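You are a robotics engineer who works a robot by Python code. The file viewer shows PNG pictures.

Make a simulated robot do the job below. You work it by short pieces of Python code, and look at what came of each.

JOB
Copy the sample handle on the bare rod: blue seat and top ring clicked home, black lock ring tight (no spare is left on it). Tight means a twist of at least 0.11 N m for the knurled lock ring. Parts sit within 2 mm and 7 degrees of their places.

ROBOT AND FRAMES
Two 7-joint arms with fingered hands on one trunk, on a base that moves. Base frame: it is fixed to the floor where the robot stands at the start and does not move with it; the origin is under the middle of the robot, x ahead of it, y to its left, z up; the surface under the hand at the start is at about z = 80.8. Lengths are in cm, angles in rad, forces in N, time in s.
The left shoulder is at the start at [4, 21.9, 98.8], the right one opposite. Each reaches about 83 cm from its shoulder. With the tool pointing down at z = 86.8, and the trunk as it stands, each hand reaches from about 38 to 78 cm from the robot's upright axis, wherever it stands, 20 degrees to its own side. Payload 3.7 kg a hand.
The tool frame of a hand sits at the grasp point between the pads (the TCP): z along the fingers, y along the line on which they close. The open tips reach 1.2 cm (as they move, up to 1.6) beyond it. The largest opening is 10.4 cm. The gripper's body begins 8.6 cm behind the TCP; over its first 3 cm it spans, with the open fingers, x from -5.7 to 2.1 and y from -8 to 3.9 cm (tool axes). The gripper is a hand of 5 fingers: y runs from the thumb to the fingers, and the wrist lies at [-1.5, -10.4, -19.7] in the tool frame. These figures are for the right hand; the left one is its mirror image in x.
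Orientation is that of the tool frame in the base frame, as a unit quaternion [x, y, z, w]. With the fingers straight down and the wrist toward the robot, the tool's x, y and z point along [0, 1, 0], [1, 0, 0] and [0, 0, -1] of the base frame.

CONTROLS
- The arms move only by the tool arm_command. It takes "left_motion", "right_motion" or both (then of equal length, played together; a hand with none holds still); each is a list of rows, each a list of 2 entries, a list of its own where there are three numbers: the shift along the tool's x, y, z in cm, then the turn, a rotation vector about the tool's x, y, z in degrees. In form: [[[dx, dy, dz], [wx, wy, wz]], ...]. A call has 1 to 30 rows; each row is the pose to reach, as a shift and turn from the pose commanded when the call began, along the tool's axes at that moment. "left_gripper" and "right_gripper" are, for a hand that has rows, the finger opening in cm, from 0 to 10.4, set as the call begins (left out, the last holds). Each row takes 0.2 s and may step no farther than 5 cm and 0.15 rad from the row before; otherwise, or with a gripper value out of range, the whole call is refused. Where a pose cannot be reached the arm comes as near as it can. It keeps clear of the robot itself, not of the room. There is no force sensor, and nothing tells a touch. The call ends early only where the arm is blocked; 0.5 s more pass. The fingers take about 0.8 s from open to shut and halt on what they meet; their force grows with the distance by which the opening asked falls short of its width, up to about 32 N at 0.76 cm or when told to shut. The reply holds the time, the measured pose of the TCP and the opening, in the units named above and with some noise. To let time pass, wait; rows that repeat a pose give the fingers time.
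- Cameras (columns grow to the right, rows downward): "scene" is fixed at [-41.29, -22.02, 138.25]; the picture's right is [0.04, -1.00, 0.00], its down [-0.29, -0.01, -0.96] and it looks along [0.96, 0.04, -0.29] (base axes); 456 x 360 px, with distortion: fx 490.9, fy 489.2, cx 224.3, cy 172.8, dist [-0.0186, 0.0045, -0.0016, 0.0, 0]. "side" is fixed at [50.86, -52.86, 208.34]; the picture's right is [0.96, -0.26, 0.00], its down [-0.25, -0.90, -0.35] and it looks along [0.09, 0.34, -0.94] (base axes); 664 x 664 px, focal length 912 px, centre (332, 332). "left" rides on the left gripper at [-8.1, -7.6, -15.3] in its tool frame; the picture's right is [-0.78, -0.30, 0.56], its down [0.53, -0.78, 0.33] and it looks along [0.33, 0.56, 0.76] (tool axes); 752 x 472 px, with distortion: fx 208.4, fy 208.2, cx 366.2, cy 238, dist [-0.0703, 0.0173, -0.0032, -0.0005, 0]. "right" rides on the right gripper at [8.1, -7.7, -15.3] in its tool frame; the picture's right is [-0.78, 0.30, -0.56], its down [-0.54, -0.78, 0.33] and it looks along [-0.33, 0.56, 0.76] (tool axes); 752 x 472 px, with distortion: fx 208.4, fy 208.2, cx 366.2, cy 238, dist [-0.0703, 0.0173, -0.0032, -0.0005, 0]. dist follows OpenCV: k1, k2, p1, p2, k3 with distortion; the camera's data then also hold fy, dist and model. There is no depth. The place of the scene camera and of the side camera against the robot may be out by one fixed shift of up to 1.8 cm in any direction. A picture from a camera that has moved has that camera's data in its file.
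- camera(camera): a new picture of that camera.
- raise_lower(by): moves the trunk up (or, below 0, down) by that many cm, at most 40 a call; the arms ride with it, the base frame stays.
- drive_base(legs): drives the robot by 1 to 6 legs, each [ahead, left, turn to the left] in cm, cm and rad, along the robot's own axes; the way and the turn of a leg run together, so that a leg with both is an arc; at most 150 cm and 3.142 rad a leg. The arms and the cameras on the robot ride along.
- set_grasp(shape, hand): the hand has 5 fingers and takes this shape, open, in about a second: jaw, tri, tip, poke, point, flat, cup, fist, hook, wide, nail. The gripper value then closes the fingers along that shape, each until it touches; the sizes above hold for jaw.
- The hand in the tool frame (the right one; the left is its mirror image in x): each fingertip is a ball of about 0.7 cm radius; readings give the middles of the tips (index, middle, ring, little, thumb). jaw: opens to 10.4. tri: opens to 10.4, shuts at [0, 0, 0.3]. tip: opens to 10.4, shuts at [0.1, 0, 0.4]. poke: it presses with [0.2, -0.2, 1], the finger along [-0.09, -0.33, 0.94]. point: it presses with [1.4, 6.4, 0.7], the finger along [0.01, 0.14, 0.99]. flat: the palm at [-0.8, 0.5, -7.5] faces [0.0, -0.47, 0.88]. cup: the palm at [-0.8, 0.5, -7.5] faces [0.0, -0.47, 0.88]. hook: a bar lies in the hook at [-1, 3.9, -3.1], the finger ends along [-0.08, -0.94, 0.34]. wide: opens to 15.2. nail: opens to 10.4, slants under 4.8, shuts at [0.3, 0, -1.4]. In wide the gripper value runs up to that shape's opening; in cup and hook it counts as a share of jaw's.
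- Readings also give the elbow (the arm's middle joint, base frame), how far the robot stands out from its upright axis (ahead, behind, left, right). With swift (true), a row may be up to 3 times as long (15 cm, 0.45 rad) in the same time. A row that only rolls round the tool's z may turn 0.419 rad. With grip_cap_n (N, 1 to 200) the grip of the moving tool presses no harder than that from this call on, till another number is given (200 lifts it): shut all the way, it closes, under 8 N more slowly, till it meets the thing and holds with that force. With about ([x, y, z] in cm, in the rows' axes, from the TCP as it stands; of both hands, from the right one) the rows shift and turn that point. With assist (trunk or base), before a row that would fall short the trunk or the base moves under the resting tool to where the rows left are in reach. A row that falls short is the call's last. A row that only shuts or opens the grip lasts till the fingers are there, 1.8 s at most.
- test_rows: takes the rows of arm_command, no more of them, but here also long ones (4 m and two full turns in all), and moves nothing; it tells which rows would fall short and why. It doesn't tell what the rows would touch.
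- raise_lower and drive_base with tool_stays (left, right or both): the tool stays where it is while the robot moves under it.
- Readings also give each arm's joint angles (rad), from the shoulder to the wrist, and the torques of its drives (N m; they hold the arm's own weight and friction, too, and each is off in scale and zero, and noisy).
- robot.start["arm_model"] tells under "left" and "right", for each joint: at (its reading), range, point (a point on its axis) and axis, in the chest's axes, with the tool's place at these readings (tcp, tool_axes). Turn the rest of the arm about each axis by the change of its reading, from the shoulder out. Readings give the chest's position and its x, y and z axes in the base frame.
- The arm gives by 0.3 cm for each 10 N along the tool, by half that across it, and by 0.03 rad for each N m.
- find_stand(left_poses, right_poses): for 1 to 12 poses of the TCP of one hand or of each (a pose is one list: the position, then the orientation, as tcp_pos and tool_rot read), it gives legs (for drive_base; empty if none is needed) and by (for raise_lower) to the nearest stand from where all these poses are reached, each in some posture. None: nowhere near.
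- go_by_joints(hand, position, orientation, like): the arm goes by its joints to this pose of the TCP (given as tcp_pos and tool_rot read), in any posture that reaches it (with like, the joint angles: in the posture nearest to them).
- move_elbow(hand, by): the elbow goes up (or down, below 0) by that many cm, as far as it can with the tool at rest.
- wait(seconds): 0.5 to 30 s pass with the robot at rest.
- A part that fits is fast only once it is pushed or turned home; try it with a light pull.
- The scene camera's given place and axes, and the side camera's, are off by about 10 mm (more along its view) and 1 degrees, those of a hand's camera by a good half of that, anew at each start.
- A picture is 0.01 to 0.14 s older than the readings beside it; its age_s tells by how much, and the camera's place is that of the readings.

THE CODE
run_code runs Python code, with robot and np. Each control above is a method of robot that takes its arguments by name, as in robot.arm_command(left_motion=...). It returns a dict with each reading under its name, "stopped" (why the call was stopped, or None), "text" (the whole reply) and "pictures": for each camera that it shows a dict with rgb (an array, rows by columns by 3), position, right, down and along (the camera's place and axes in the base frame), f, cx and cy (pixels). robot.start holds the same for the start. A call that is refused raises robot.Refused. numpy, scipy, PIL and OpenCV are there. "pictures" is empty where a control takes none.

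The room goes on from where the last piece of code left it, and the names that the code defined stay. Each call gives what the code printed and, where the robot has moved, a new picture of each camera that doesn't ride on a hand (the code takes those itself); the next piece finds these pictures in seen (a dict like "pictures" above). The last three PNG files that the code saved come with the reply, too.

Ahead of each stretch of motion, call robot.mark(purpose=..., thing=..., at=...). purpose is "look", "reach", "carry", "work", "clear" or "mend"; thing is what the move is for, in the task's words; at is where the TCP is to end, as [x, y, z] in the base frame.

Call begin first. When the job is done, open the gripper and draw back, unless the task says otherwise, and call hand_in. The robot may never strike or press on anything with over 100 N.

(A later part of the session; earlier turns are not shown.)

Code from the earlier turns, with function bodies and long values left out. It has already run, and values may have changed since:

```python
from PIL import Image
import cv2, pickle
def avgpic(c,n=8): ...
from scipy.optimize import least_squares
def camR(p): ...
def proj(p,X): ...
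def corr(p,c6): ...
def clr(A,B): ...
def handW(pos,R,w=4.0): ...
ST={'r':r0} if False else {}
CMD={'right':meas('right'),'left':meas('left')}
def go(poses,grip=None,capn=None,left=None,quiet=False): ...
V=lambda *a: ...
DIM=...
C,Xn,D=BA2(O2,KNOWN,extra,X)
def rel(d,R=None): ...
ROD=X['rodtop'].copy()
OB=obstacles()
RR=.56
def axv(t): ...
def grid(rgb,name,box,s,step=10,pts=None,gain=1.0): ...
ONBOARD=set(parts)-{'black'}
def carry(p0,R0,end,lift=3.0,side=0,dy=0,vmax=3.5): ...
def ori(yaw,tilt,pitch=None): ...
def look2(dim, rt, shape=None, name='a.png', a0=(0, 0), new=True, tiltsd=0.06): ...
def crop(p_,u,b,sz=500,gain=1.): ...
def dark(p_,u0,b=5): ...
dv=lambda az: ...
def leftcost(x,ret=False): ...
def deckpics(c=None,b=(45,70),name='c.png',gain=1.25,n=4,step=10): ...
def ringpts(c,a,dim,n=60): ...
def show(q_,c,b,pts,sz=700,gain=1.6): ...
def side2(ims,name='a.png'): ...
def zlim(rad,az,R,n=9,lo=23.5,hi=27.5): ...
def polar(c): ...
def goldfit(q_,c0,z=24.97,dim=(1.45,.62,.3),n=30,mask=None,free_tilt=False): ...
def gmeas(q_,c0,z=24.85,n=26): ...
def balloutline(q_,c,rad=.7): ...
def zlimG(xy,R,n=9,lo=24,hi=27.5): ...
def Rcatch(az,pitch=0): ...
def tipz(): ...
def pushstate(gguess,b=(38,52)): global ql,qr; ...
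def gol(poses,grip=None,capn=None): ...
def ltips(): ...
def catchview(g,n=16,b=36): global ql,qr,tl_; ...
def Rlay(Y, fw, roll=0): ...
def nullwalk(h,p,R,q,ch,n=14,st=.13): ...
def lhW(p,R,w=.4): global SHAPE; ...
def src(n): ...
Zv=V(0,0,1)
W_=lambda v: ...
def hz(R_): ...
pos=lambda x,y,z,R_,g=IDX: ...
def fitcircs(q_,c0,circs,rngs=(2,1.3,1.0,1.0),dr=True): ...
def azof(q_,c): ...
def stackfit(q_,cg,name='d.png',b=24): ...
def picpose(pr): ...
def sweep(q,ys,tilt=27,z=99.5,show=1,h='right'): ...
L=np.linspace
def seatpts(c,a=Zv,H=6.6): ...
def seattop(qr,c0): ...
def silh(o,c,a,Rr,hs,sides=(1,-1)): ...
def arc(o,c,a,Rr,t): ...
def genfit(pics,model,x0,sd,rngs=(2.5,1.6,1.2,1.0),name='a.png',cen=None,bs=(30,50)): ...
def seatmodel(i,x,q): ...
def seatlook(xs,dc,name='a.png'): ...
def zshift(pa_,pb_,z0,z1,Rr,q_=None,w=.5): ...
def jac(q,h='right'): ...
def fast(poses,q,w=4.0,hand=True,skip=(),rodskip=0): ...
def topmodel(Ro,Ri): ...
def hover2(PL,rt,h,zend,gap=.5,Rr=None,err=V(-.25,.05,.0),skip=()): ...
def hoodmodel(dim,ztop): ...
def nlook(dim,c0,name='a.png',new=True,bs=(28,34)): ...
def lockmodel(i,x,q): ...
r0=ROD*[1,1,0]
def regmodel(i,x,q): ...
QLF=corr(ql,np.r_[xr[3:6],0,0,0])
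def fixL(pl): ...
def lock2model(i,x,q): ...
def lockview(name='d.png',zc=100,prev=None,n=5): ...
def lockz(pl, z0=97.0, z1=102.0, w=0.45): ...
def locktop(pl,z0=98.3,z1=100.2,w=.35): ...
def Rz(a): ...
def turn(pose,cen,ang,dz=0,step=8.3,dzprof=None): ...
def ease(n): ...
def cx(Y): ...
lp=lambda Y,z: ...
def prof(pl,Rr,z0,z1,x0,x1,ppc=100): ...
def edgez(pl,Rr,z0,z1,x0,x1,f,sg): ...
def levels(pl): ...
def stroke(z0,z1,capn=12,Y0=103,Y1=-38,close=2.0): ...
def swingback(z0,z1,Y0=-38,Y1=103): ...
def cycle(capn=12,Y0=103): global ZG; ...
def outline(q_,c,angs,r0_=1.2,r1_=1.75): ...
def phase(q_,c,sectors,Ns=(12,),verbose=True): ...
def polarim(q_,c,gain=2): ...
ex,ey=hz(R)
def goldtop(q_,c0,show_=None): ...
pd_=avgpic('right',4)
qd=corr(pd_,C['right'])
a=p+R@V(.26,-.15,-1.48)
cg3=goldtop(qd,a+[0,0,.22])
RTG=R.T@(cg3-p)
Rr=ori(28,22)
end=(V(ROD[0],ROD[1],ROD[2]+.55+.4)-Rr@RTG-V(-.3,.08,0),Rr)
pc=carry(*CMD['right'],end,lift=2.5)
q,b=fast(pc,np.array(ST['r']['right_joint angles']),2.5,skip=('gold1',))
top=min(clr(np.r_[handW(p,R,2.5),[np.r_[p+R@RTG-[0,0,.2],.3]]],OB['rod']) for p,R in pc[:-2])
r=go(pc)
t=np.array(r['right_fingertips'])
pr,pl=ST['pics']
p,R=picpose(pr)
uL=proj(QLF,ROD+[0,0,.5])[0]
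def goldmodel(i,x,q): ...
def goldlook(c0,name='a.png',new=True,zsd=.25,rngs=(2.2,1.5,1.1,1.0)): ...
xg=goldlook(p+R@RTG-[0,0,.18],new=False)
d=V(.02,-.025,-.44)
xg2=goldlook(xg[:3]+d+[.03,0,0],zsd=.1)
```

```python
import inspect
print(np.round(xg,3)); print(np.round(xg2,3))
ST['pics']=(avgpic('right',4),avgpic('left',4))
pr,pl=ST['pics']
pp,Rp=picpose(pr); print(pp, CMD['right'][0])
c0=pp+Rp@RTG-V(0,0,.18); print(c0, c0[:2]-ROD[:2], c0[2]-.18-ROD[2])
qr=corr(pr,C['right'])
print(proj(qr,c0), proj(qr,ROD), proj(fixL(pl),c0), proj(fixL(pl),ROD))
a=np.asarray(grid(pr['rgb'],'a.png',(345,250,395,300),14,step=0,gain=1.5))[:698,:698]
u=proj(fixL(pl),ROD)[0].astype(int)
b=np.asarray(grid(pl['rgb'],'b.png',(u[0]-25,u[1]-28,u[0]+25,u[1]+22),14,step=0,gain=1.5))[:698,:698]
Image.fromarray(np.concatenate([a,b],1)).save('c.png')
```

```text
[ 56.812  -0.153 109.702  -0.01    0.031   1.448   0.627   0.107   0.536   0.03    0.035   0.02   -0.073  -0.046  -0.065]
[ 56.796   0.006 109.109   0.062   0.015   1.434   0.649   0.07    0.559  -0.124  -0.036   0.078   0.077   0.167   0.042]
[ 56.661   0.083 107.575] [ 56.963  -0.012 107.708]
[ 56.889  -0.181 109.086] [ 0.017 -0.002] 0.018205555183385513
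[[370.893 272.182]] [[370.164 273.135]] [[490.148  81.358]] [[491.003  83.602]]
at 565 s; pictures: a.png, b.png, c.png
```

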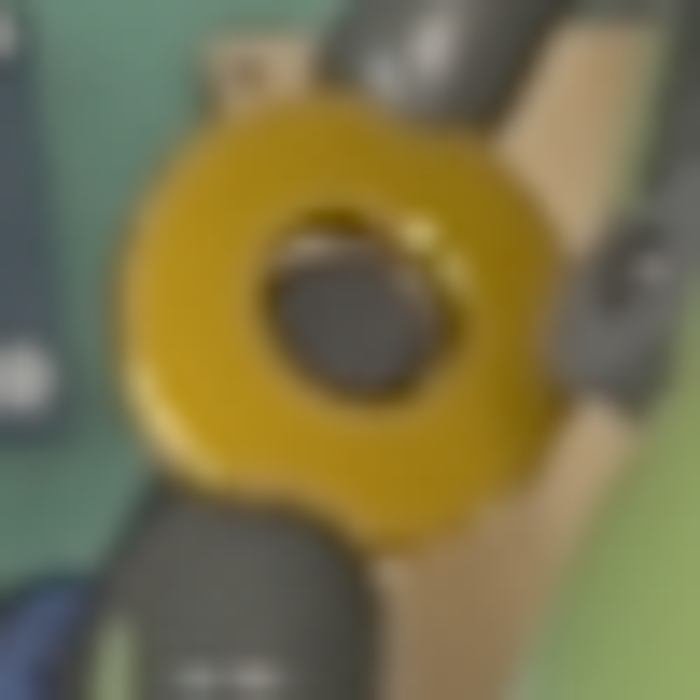

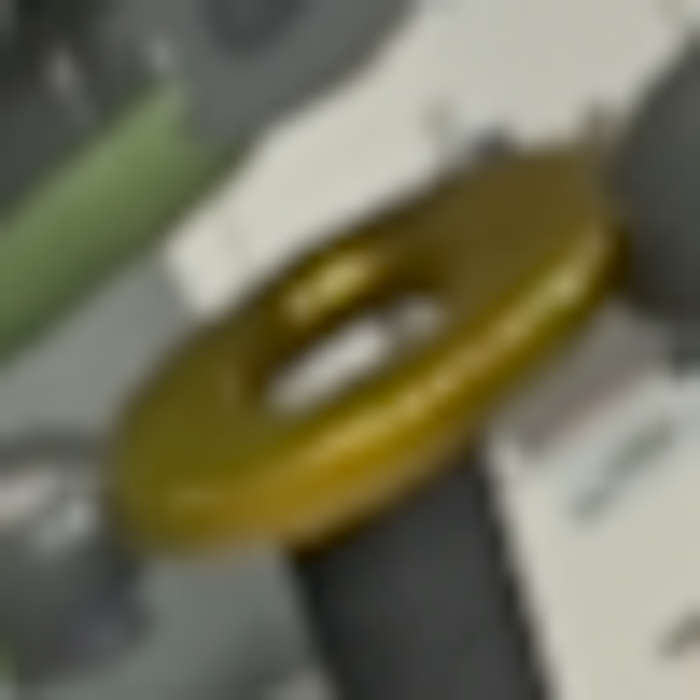

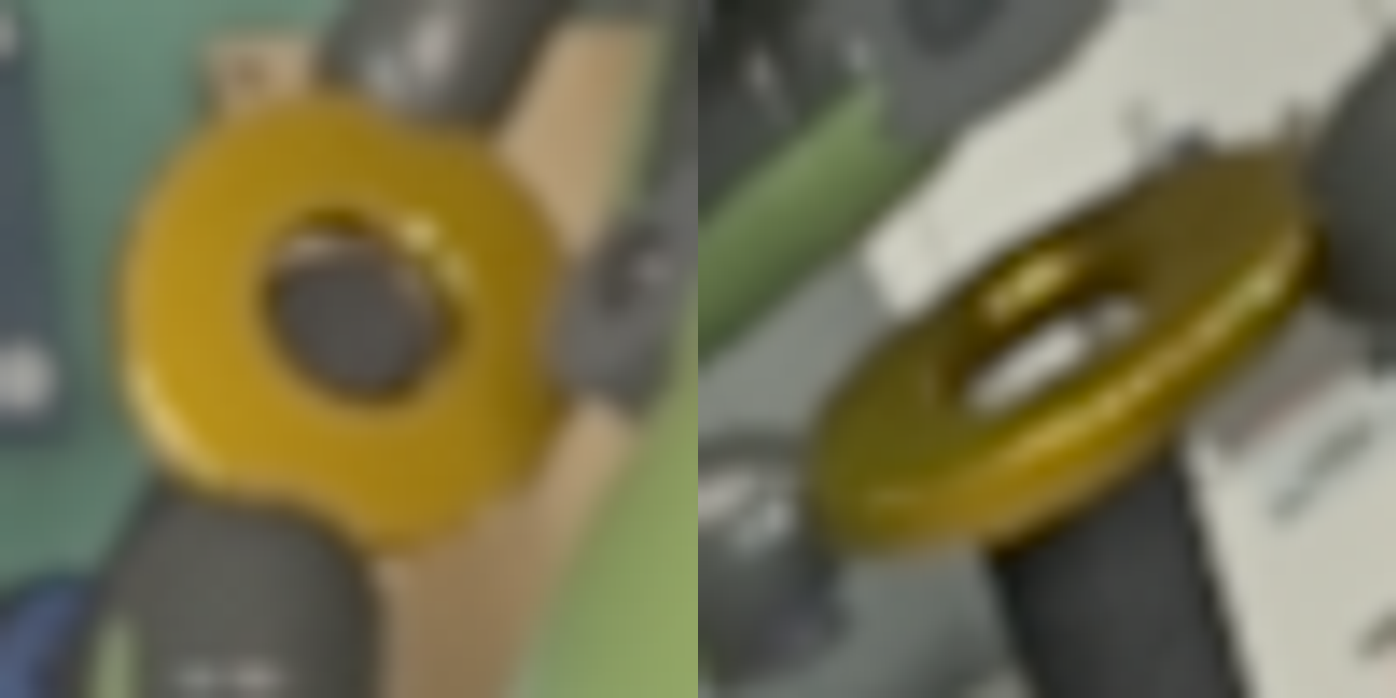

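```python
res=[]
for dz in (0.1,0.2,0.3):
  for dx,dy in ((-.05,0),(-.12,-.05)):
    c=V(ROD[0]+dx,ROD[1]+dy,109.086+dz)
    res.append(goldlook(c,new=False,name=None,rngs=(2.5,2.0,1.5,1.1,1.0)))
x=goldlook(np.median(np.array(res)[:,:3],0),new=False,rngs=(2.0,1.5,1.1,1.0))
```

```text
off [-0.126  0.043] gap -0.03 tilt [-0.6  1.4] dims [1.45 0.63 0.1  0.55] cams [-0.09  0.1   0.08  0.06  0.15  0.02] sd [0.016 0.016 0.044 0.006 0.007]
off [-0.126  0.043] gap -0.03 tilt [-0.6  1.4] dims [1.45 0.63 0.1  0.55] cams [-0.09  0.1   0.08  0.06  0.15  0.02] sd [0.016 0.016 0.044 0.006 0.007]
off [-0.08   0.184] gap 0.02 tilt [3.4 0.9] dims [1.43 0.65 0.07 0.55] cams [-0.13 -0.02  0.09  0.09  0.19  0.05] sd [0.019 0.016 0.051 0.008 0.007]
off [-0.128  0.045] gap -0.02 tilt [-0.6  1.4] dims [1.45 0.63 0.1  0.55] cams [-0.09  0.1   0.07  0.06  0.15  0.03] sd [0.016 0.016 0.044 0.006 0.007]
off [-0.174  0.084] gap 0.07 tilt [ 2.3 -3.6] dims [1.39 0.64 0.09 0.56] cams [-0.09  0.09  0.04  0.08  0.22  0.03] sd [0.018 0.017 0.046 0.006 0.006]
off [-0.174  0.082] gap 0.07 tilt [ 2.3 -3.6] dims [1.39 0.64 0.09 0.56] cams [-0.09  0.09  0.05  0.08  0.22  0.02] sd [0.018 0.017 0.047 0.006 0.006]
off [-0.112  0.046] gap 0.21 tilt [-0.7  1.7] dims [1.44 0.63 0.11 0.54] cams [-0.03 -0.01  0.05 -0.06 -0.01 -0.06] sd [0.017 0.018 0.046 0.006 0.007]
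at 565 s; pictures: a.png
```

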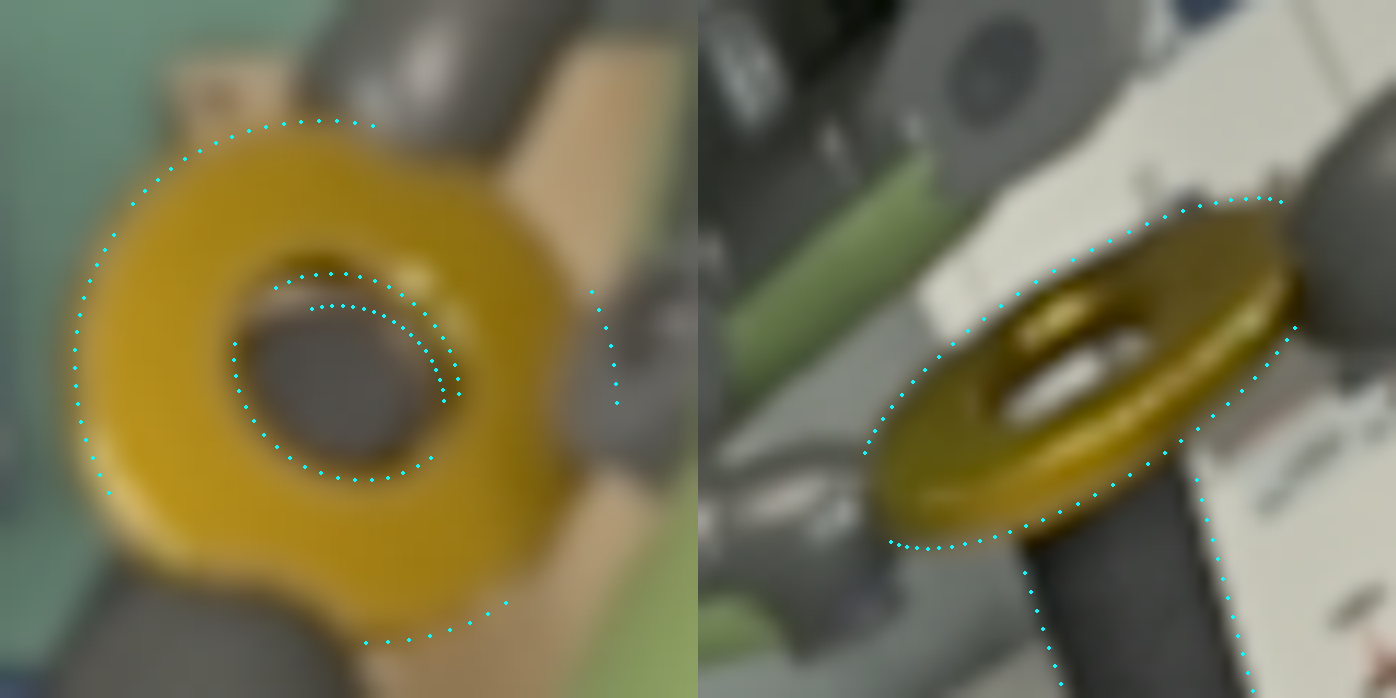

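```python
xg3=x.copy()
robot.mark(purpose='carry',thing='gold ring',at=list(map(float,CMD['right'][0]+V(.1,-.04,-.1))))
r=go([rel([.10,-.04,-.08])],quiet=True)
def goldfit(xp,d=V(0,0,0),new=True,name='a.png'):
    # start from the last good fit, camera shifts kept
    if new: ST['pics']=(avgpic('right',4),avgpic('left',4))
    pr,pl=ST['pics']; qr=corr(pr,C['right'])
    ql=corr(fixL(pl),np.r_[xg3[12:15],0,0,0])
    c=xp[:3]+d
    # put the right camera so that the ring is at its pixel in the hand
    pp,Rp=picpose(pr); cin=np.array(qr['position'])+camR(qr).T@CIN
    qr2=corr(qr,np.r_[c-cin,0,0,0])
    x,e=genfit([qr2,ql],goldmodel,np.r_[c,xp[3:9]],[.2,.2,.2,.06,.06,.015,.01,.02,.01],cen=ROD+[0,0,.4],bs=(22,30),name=name,rngs=(1.8,1.4,1.1,1.0))
    print('off',np.round(x[:2]-ROD[:2],3),'gap %.2f'%(x[2]-.18-ROD[2]),'tilt',np.round(np.degrees(x[3:5]),1),'dims',np.round(x[5:9],2),'cams',np.round(x[9:],2),'pre',np.round(c-cin,2)); return x
q3=corr(corr(pr,C['right']),np.r_[xg3[9:12],0,0,0]); CIN=camR(q3)@(xg3[:3]-np.array(q3['position'])); print(CIN, proj(q3,xg3[:3]))
print(camR(q3), q3['right'])
xg4=goldfit(xg3,V(.1,-.04,-.08))
```

```text
[ 0.348  2.854 17.388] [[370.358 272.048]]
[[ 0.704 -0.672  0.231]
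 [-0.501 -0.7   -0.509]
 [ 0.504  0.242 -0.829]] [ 0.704 -0.672  0.231]
off [ 0.05  -0.017] gap -0.13 tilt [-0.1  2.4] dims [1.44 0.64 0.09 0.55] cams [-0.03  0.05  0.03  0.09  0.16  0.05] pre [-0.05  0.07 -0.07]
at 566 s; pictures: scene, side, a.png
```

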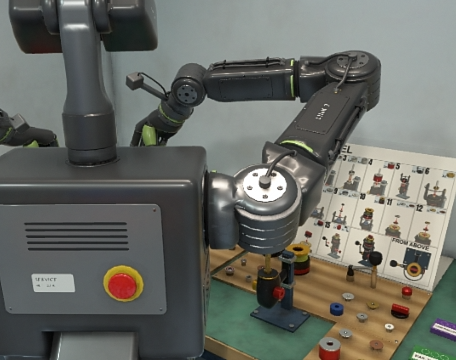

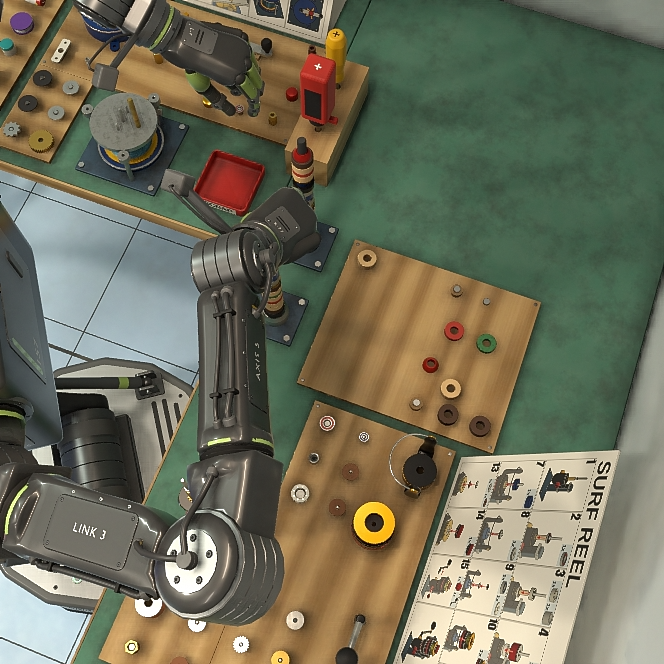

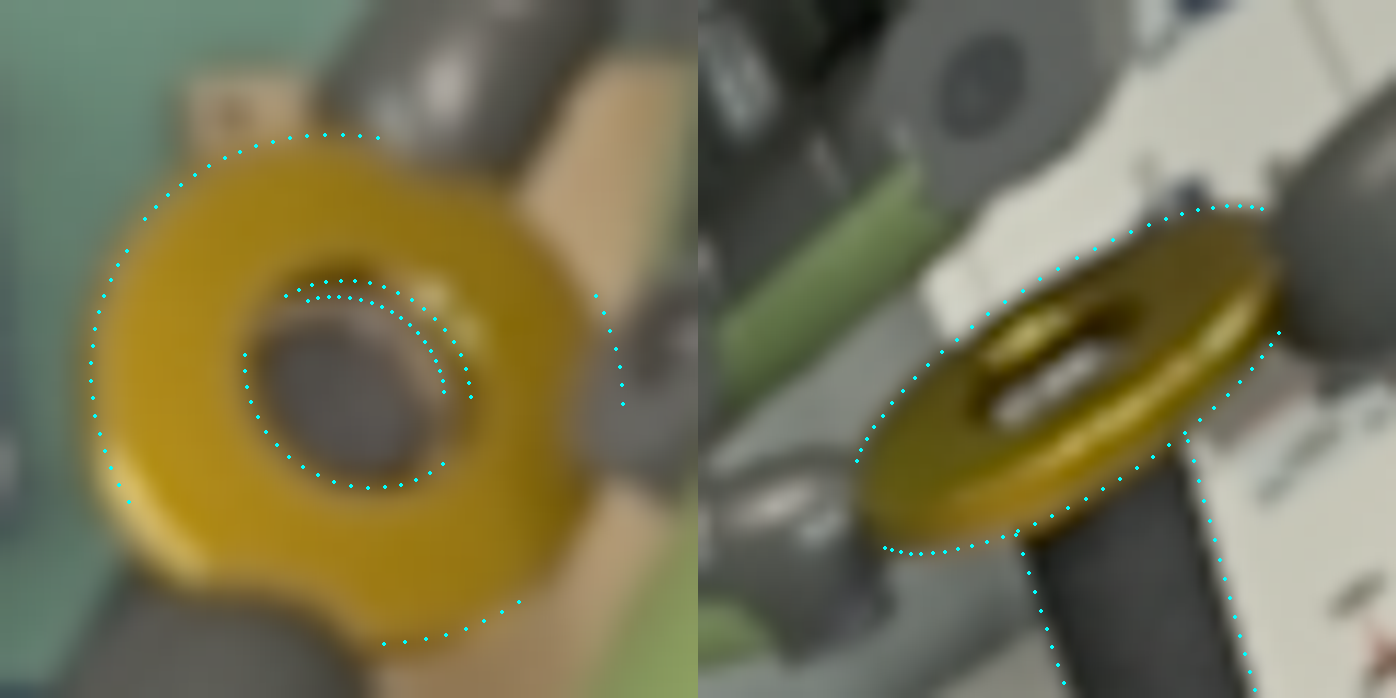

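```python
pr,pl=ST['pics']
Image.fromarray(np.concatenate([np.asarray(QLF['rgb']).astype(np.uint8),np.asarray(pl['rgb']).astype(np.uint8)],0)).resize((1128,1416),Image.LANCZOS).save('b.png')
```

```text
at 566 s; pictures: b.png
```

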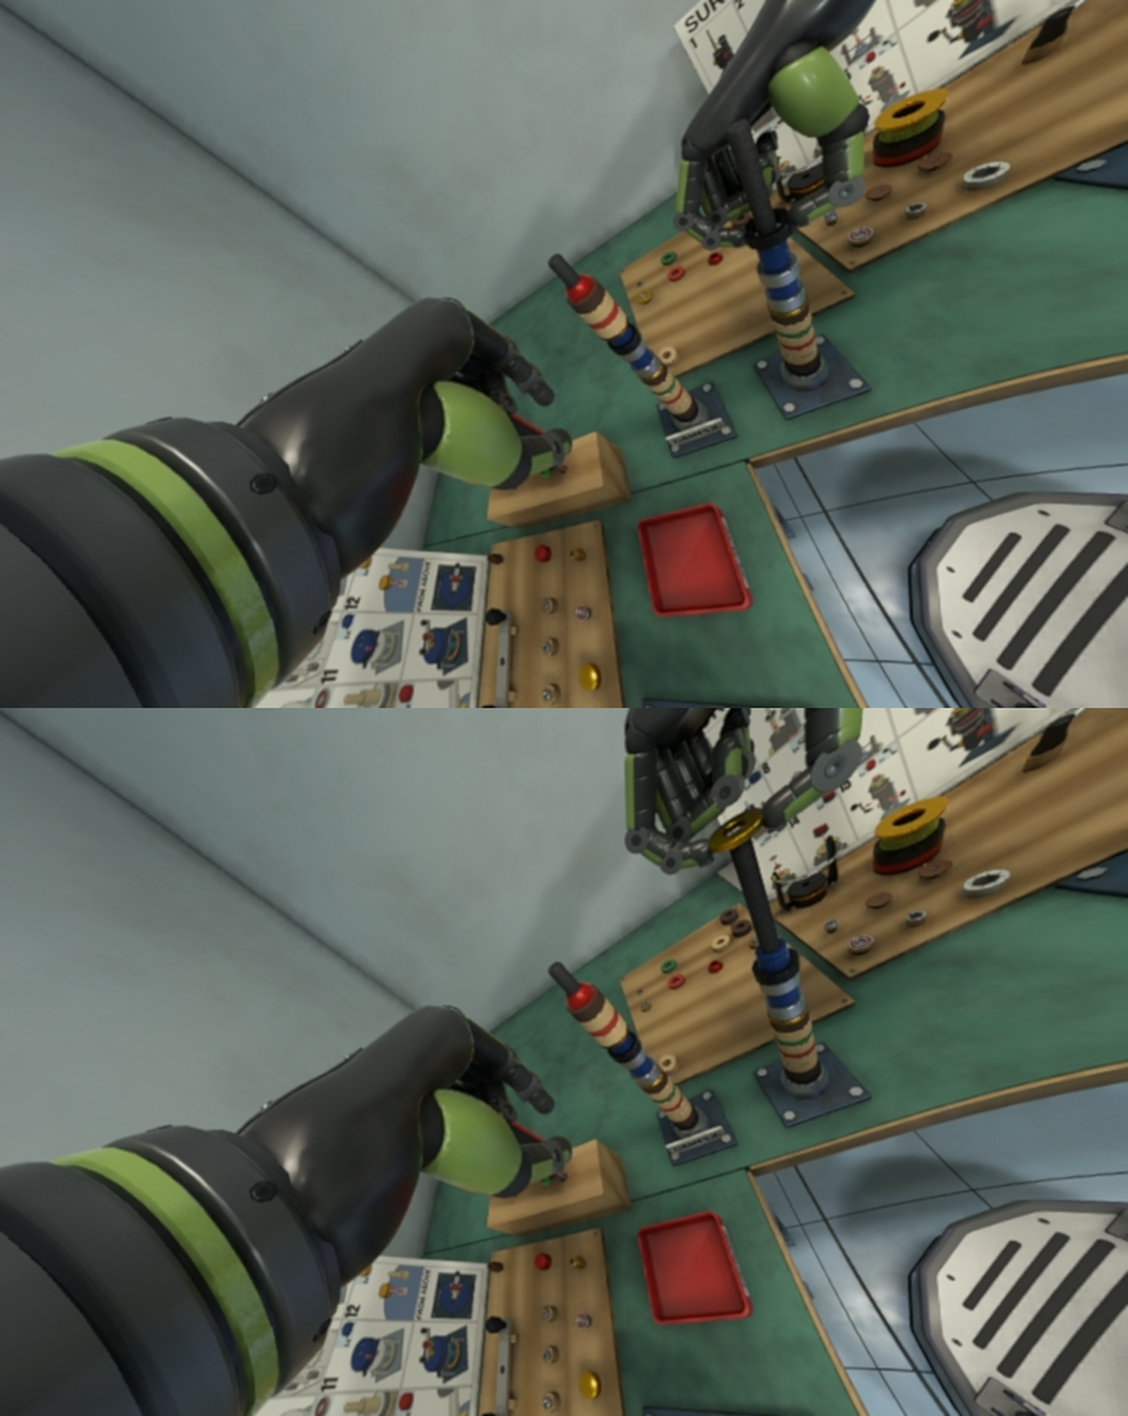

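```python
def patchshift(a,b,box):
    A=np.asarray(a['rgb'],np.float32); B=np.asarray(b['rgb'],np.float32); sl=(slice(box[1],box[3]),slice(box[0],box[2]))
    def f(d):
        w=cv2.warpAffine(B,np.float32([[1,0,-d[0]],[0,1,-d[1]]]),(752,472),flags=cv2.INTER_CUBIC)[sl]; a_=A[sl]
        return (w*(a_.mean()/w.mean())-a_).ravel()
    s=least_squares(f,[0,0],jac=lambda x:np.stack([(f(x+e*.25)-f(x-e*.25))/.5 for e in np.eye(2)],1)); return np.round(s.x,2),round(float(np.sqrt((s.fun**2).mean())),1)
for b in [(360,165,410,215),(505,210,560,275),(425,330,505,410),(580,55,635,115),(395,205,425,240)]: print(b,patchshift(QLF,pl,b))
print(proj(QLF,ROD))
u=proj(QLF,ROD)[0].astype(int); box=(u[0]-25,u[1]-25,u[0]+25,u[1]+35)
o=QLF['position']
pts=proj(QLF,np.r_[arc(o,ROD,Zv,.56,L(-3.1,3.1,30))[0],silh(o,r0,Zv,.56,L(103,ROD[2],34))[0]])
a=np.asarray(grid(QLF['rgb'],'a.png',box,13,step=0,pts=pts,gain=2.2))[:778,:648]
b=np.asarray(grid(pl['rgb'],'a.png',box,13,step=0,pts=pts,gain=1.6))[:778,:648]
Image.fromarray(np.concatenate([a,b],1)).save('a.png')
```

```text
(360, 165, 410, 215) (array([ 0.09, -0.  ]), 3.6)
(505, 210, 560, 275) (array([ 0.07, -0.05]), 3.5)
(425, 330, 505, 410) (array([ 0.06, -0.02]), 1.2)
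(580, 55, 635, 115) (array([ 0.09, -0.06]), 2.7)
(395, 205, 425, 240) (array([ 0.07, -0.07]), 2.4)
[[491.003  83.602]]
at 566 s; pictures: a.png
```

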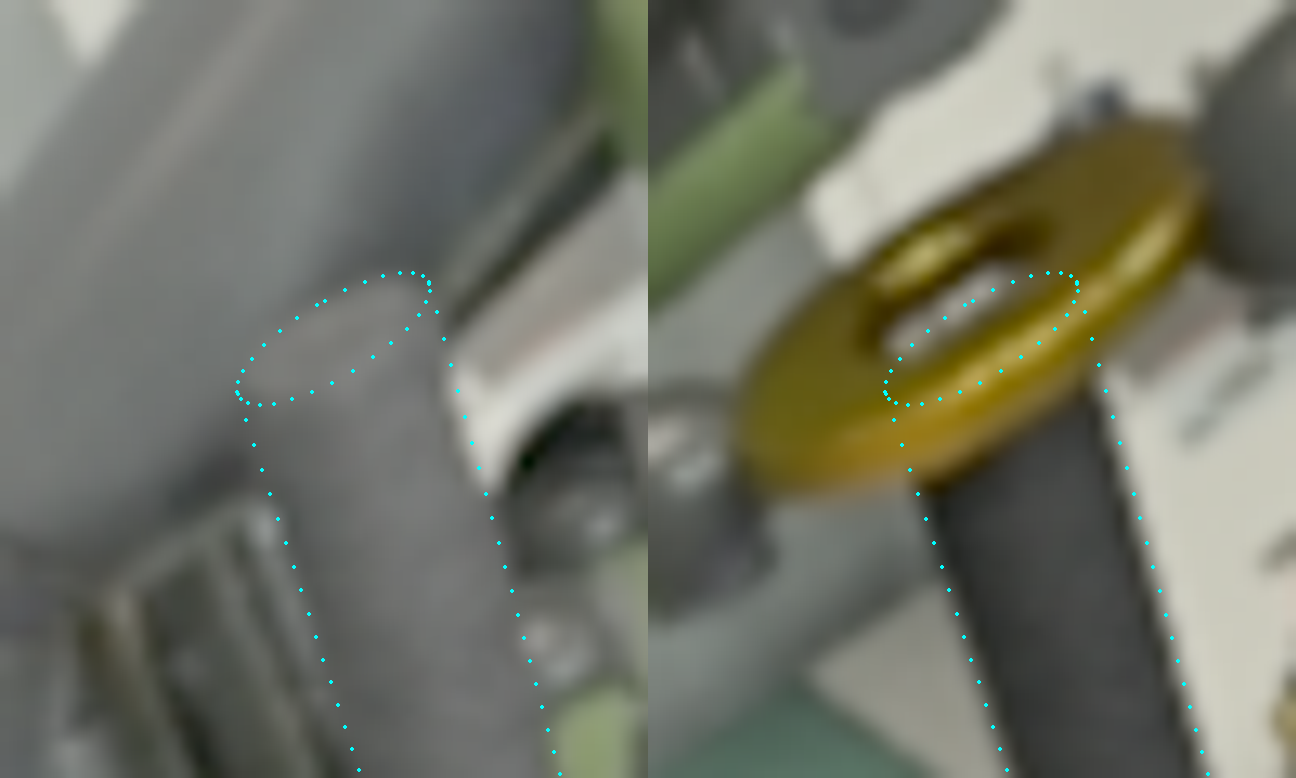

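```python
src=inspect.getsource(genfit).replace('def genfit(','def genfit2(').replace("bs=(30,50)):","bs=(30,50),csd=(.12,.008)):").replace("[.1]*(3*n)","np.repeat(csd,3)").replace("    return x,e","    ST['cost']=s.cost; ST['W']=[E_[2].sum() for E_ in E]; return x,e")
exec(src)
def goldmodel2(i,x,q):
    c=x[:3]; a=axv(x[3:5]); o=q['position']; ro,ri,hh,rr_=x[5:9]
    if i==0:
        return [arc(o,c+.1*a,a,ro,np.r_[L(-2.75,-1.7,16)]),arc(o,c-.05*a,a,ro,np.r_[L(-1.6,-.55,16),L(.55,1.1,8)]),arc(o,c+hh*a,a,ri,L(-1.2,1.2,18)),arc(o,c-hh*a,a,ri,np.pi+L(-1.1,1.1,18)),arc(o,ROD-[0,0,.03],Zv,rr_,np.pi+L(-1.1,1.1,24))]
    return [arc(o,c+.12*a,a,ro-.02,np.pi+L(-1.25,1.25,30)),arc(o,c-.12*a,a,ro-.02,L(-1.2,1.0,30))]
def goldfit(c,xp,new=True,name='a.png',model=None):
    if new: ST['pics']=(avgpic('right',5),avgpic('left',5))
    pr,pl=ST['pics']; qr=corr(pr,C['right']); ql=fixL(pl)
    cin=np.array(qr['position'])+camR(qr).T@CIN
    qr2=corr(qr,np.r_[camR(qr)@(c-cin),0,0,0])
    x,e=genfit2([qr2,ql],model or goldmodel2,np.r_[c,xp[3:9]],[.2,.2,.2,.06,.06,.015,.01,.02,.01],cen=ROD+[0,0,.2],bs=(22,30),name=name,rngs=(1.8,1.4,1.1,1.0))
    print('off',np.round(x[:2]-ROD[:2],3),'gap %.2f'%(x[2]-.18-ROD[2]),'tilt',np.round(np.degrees(x[3:5]),1),'dims',np.round(x[5:9],2),'cams',np.round(x[9:12],2),'pre',np.round(c-cin,2),'cost %.0f'%ST['cost'],np.round(ST['W'])); return x
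for d in [(0,0,.13),(.1,0,.13),(.1,.05,.25),(.15,-.05,.1),(.2,0,.15)]:
    x=goldfit(ROD+V(*d)+[0,0,.18],xg3,new=False,name=None)
x=goldfit(x[:3],xg3,new=False)
```

```text
off [-0.002  0.065] gap 0.05 tilt [0.2 1.9] dims [1.45 0.63 0.11 0.54] cams [-0.06  0.01  0.09] pre [-0.04  0.07 -0.07] cost 39 [99. 56.]
off [ 0.125 -0.038] gap -0.01 tilt [0.1 2. ] dims [1.45 0.63 0.11 0.52] cams [0.02 0.08 0.05] pre [ 0.06  0.07 -0.07] cost 39 [99. 59.]
off [ 0.058 -0.049] gap 0.24 tilt [1.  0.9] dims [1.44 0.64 0.1  0.55] cams [0.04 0.13 0.04] pre [0.06 0.12 0.05] cost 29 [99. 32.]
off [ 0.127 -0.04 ] gap -0.01 tilt [0.1 2.1] dims [1.45 0.63 0.11 0.52] cams [-0.04  0.06  0.04] pre [ 0.11  0.02 -0.1 ] cost 39 [99. 59.]
off [ 0.04  -0.026] gap 0.15 tilt [ 3.8 -3.3] dims [1.42 0.62 0.13 0.54] cams [-0.04  0.1  -0.04] pre [ 0.16  0.07 -0.05] cost 28 [99. 48.]
off [ 0.123 -0.037] gap -0.01 tilt [0.1 2. ] dims [1.46 0.63 0.11 0.52] cams [0.04 0.04 0.07] pre [ 0.    0.04 -0.05] cost 39 [99. 59.]
at 566 s; pictures: a.png
```

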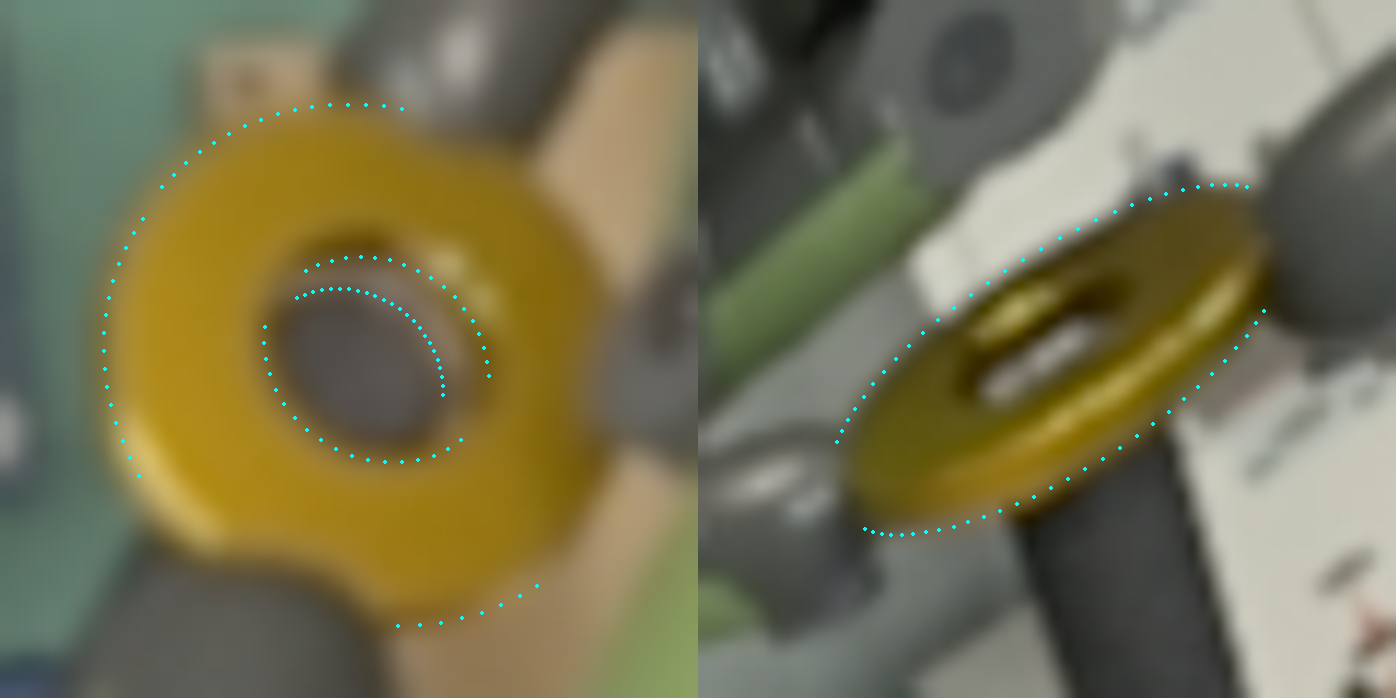

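```python
x=goldfit(ROD+V(0.03,0,.3),xg3,new=True)
pr,pl=ST['pics']
a=np.asarray(grid(pr['rgb'],'b.png',(358,260,384,286),27,step=0,gain=1.8))[:698,:698]
b=np.asarray(grid(pl['rgb'],'b.png',(465,55,517,107),13.5,step=0,gain=1.8))[:698,:698]
Image.fromarray(np.concatenate([a,b],1)).save('b.png')
```

```text
off [ 0.122 -0.037] gap -0.01 tilt [0.1 2. ] dims [1.46 0.63 0.11 0.52] cams [0.07 0.03 0.06] pre [-0.01  0.07 -0.08] cost 39 [99. 59.]
at 566 s; pictures: a.png, b.png
```

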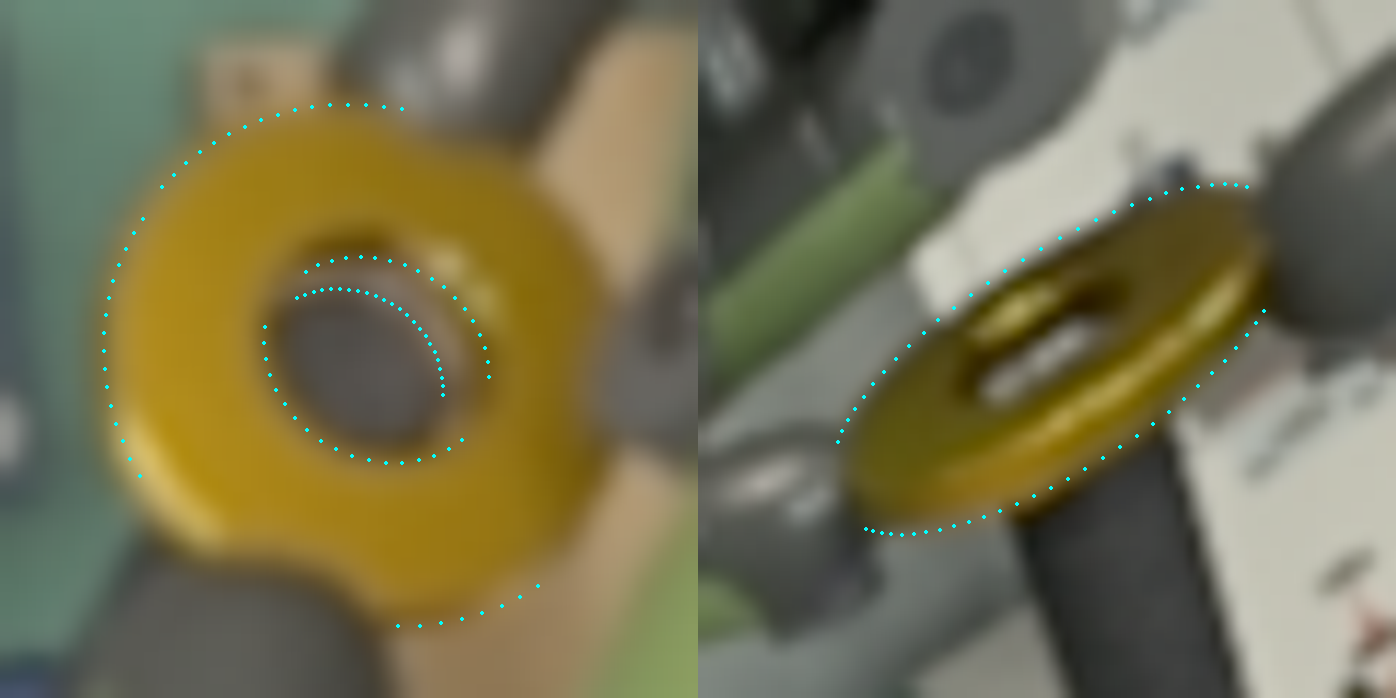

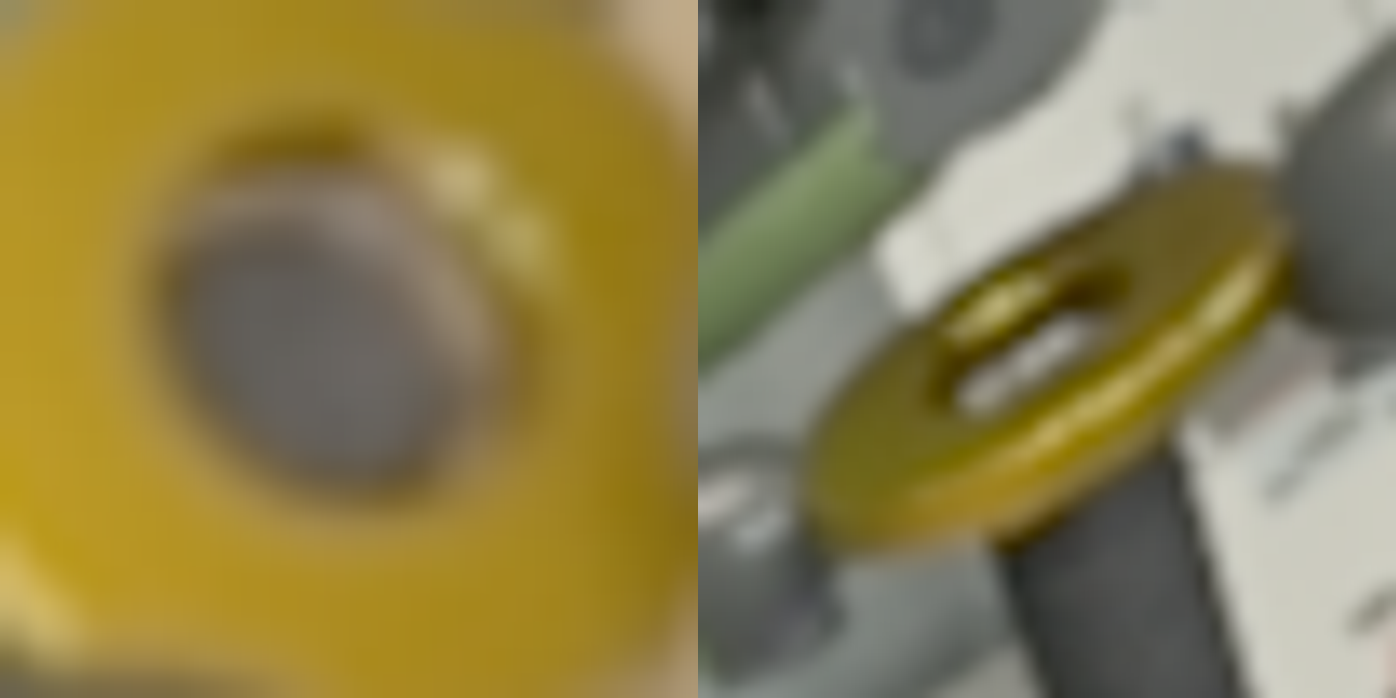

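```python
xg4=x.copy(); P4=ST['pics']
r=go([rel([-.10,.03,-.04]),rel([-.10,.03,-.05])],quiet=True)
def goldmodel3(i,x,q):
    m=goldmodel2(i,x,q)
    if i==1:
        c=x[:3]; a=axv(x[3:5]); o=q['position']; ro=x[5]
        m=m+[arc(o,c,a,ro,SGN*L(1.25,1.9,12))]
    return m
o=QLF['position']
for s_ in (1,-1): print(s_,proj(QLF,arc(o,xg4[:3],Zv,1.45,s_*L(1.5,1.6,2))[0]))
SGN=1 if proj(QLF,arc(o,xg4[:3],Zv,1.45,L(1.5,1.6,2))[0])[0,0]<490 else -1
x=goldfit(xg4[:3]+V(-.08,.03,-.05),xg4,model=goldmodel3)
print(patchshift(P4[1],ST['pics'][1],(476,72,504,92)), patchshift(P4[0],ST['pics'][0],(354,262,366,284)))
```

```text
1 [[509.442  70.518]
 [509.164  69.787]]
-1 [[471.295  92.657]
 [471.131  91.944]]
off [-0.015  0.043] gap 0.02 tilt [0.8 2.3] dims [1.45 0.63 0.11 0.52] cams [-0.06 -0.01 -0.02] pre [-0.01  0.01 -0.07] cost 37 [99. 67.]
(array([0.13, 0.36]), 9.9) (array([ 0.07, -0.2 ]), 5.7)
at 566 s; pictures: scene, side, a.png
```

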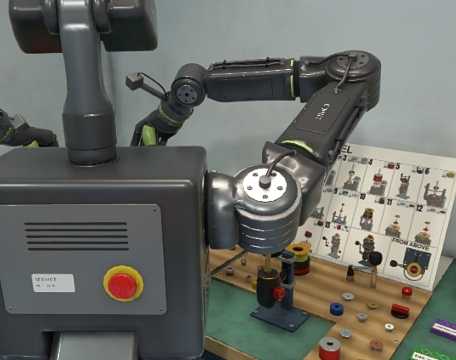

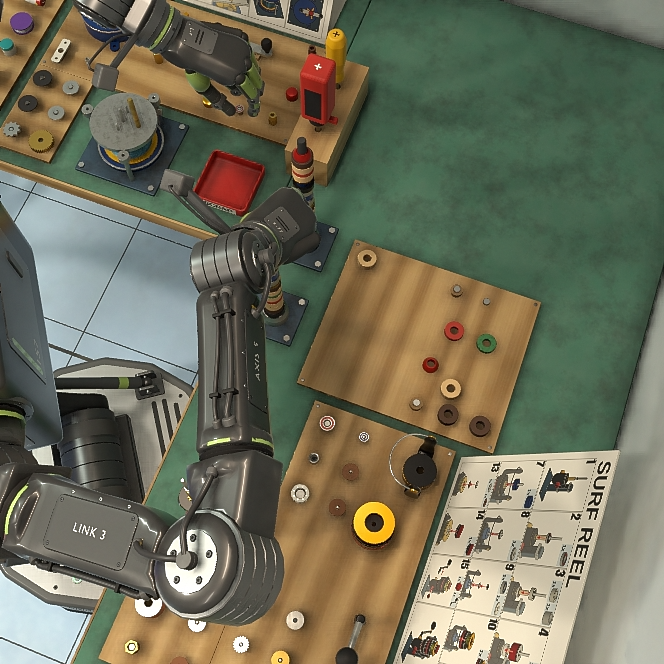

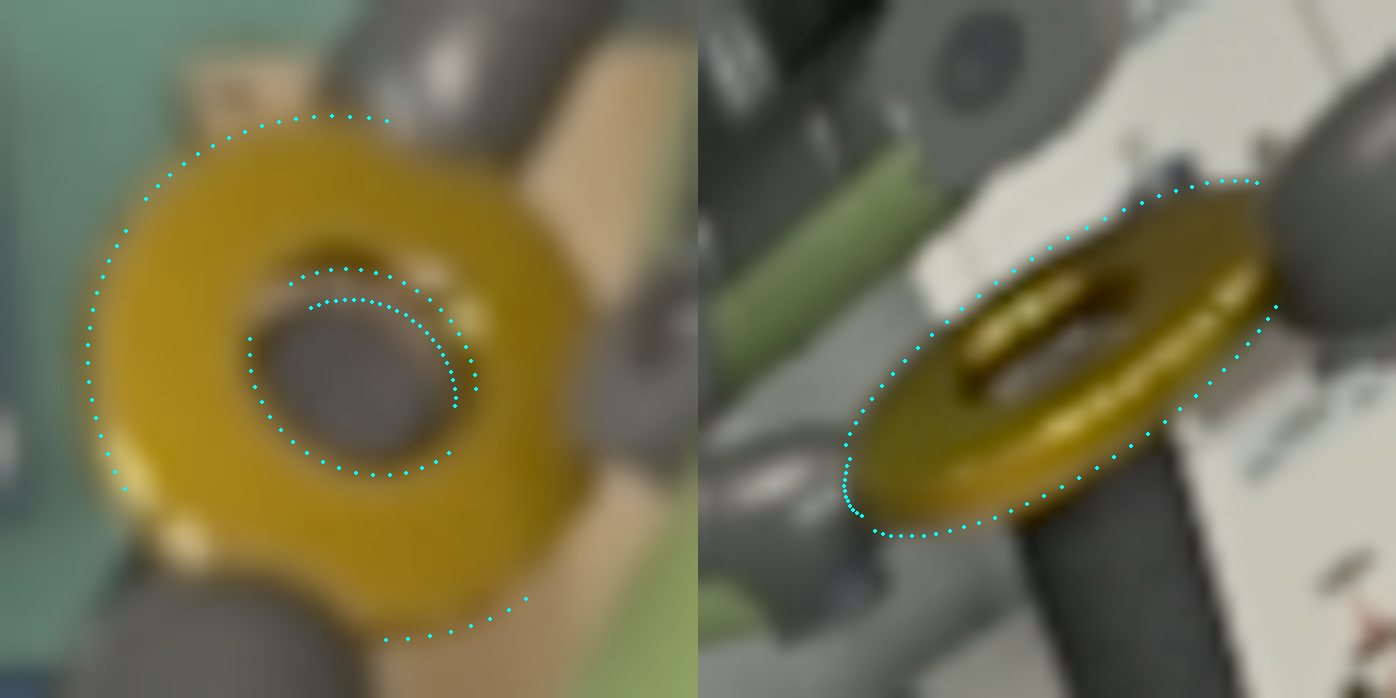

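```python
P5=ST['pics']
def cmp2(Pa,Pb,name='a.png',br=(350,252,392,294),bl=(467,58,515,106)):
    rows=[]
    for P in (Pa,Pb):
        a=np.asarray(grid(P[0]['rgb'],name,br,700/(br[2]-br[0]),step=5,gain=1.6))[:690,:690]
        b=np.asarray(grid(P[1]['rgb'],name,bl,700/(bl[2]-bl[0]),step=5,gain=1.6))[:690,:690]
        rows.append(np.concatenate([a,b],1))
    Image.fromarray(np.concatenate(rows,0)).save(name)
cmp2(P4,P5)
print(ST['r']['right_tcp_pos'] if 'right_tcp_pos' in ST['r'] else [k for k in ST['r']])
print(patchshift(P4[0],P5[0],(300,230,345,300)),patchshift(P4[0],P5[0],(330,200,400,240)))
print(patchshift(P4[1],P5[1],(510,50,560,85)),patchshift(P4[1],P5[1],(430,70,470,105)))
```

```text
[56.78, -0.0, 107.48]
(array([ 0.25, -0.16]), 4.5) (array([ 0.47, -0.12]), 3.6)
(array([0.23, 0.17]), 5.9) (array([0.63, 0.13]), 2.4)
at 566 s; pictures: a.png
```

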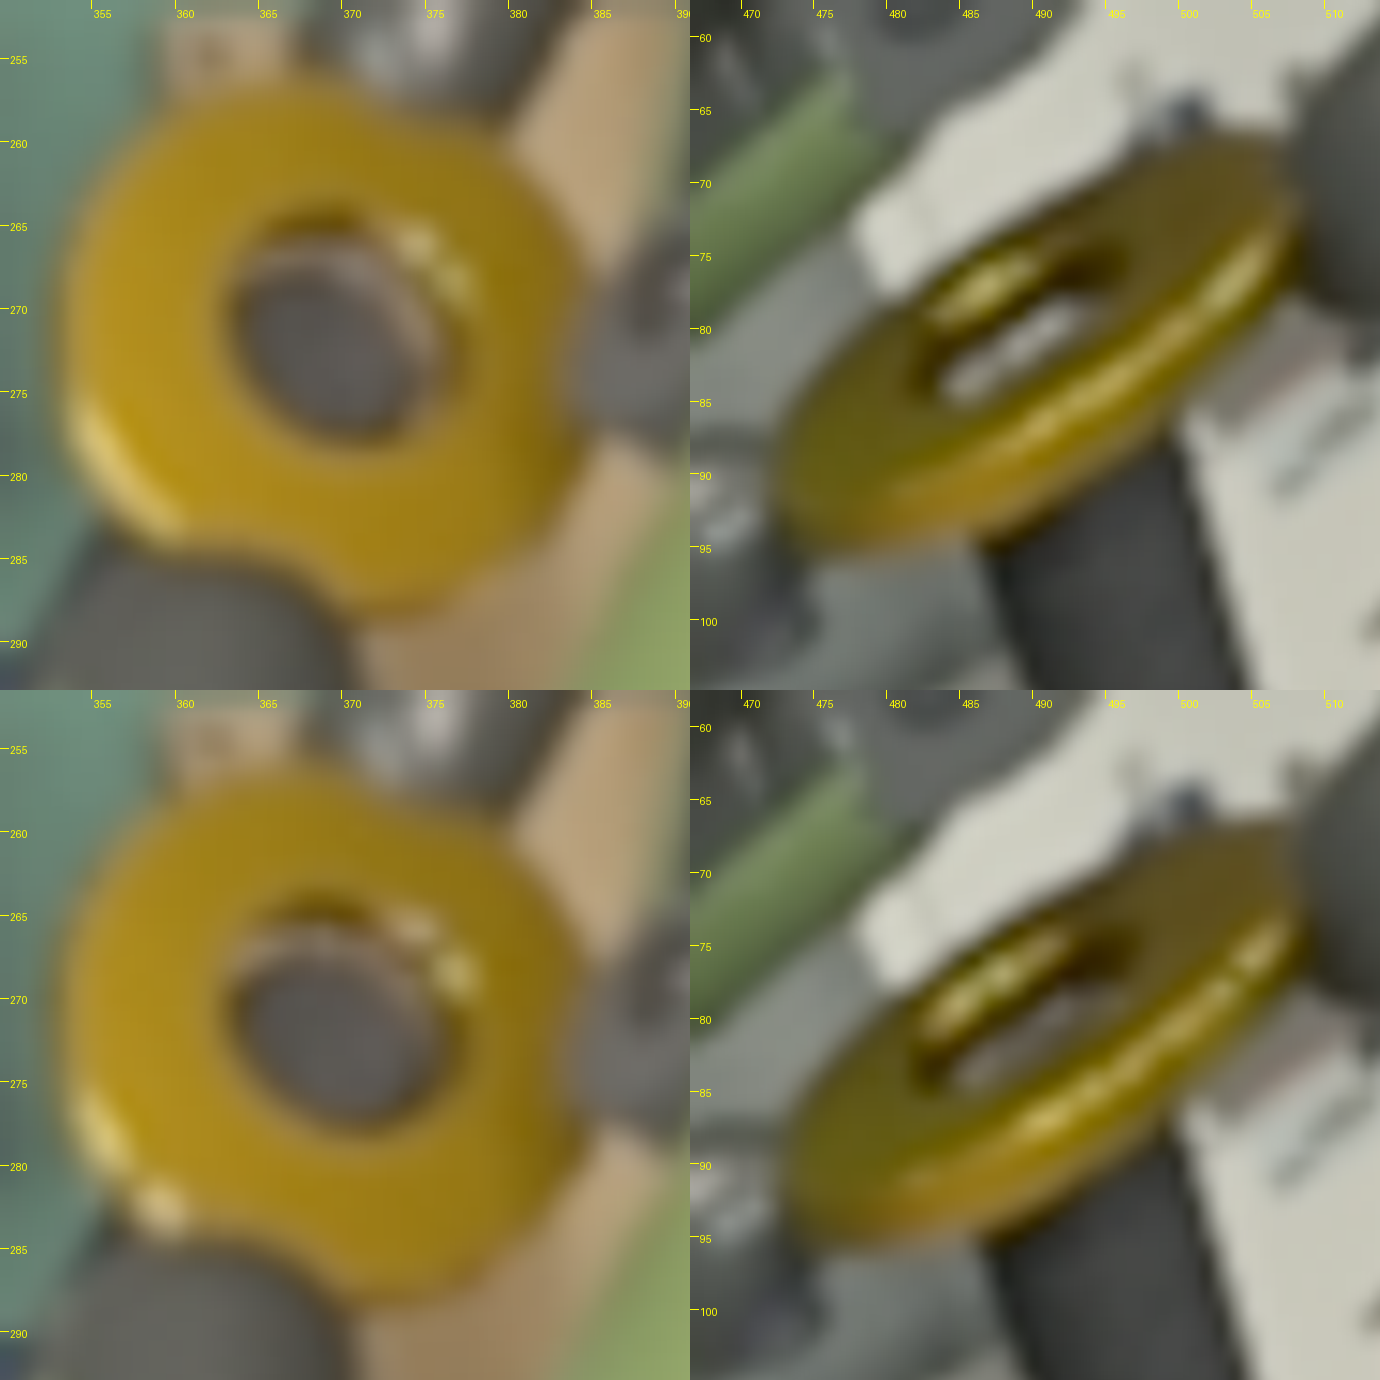

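```python
r=robot.wait(seconds=0.5); print(r['right_tcp_pos'],r['right_opening'] if 'right_opening' in r else '')
x=goldfit(xg4[:3]+V(-.05,.02,-.05),xg4,model=goldmodel3,name='b.png'); P6=ST['pics']
cmp2(P5,P6)
print(patchshift(P4[1],P6[1],(476,72,504,92)),patchshift(P4[1],P6[1],(430,70,470,105)))
```

```text
[56.79, -0.01, 107.5] 
off [ 0.082 -0.055] gap -0.01 tilt [0.6 2.4] dims [1.45 0.63 0.11 0.5 ] cams [ 0.05  0.02 -0.04] pre [ 0.02  0.01 -0.08] cost 39 [99. 68.]
(array([0.09, 0.09]), 6.3) (array([ 0.6 , -0.09]), 2.3)
at 567 s; pictures: scene, side, b.png, a.png
```

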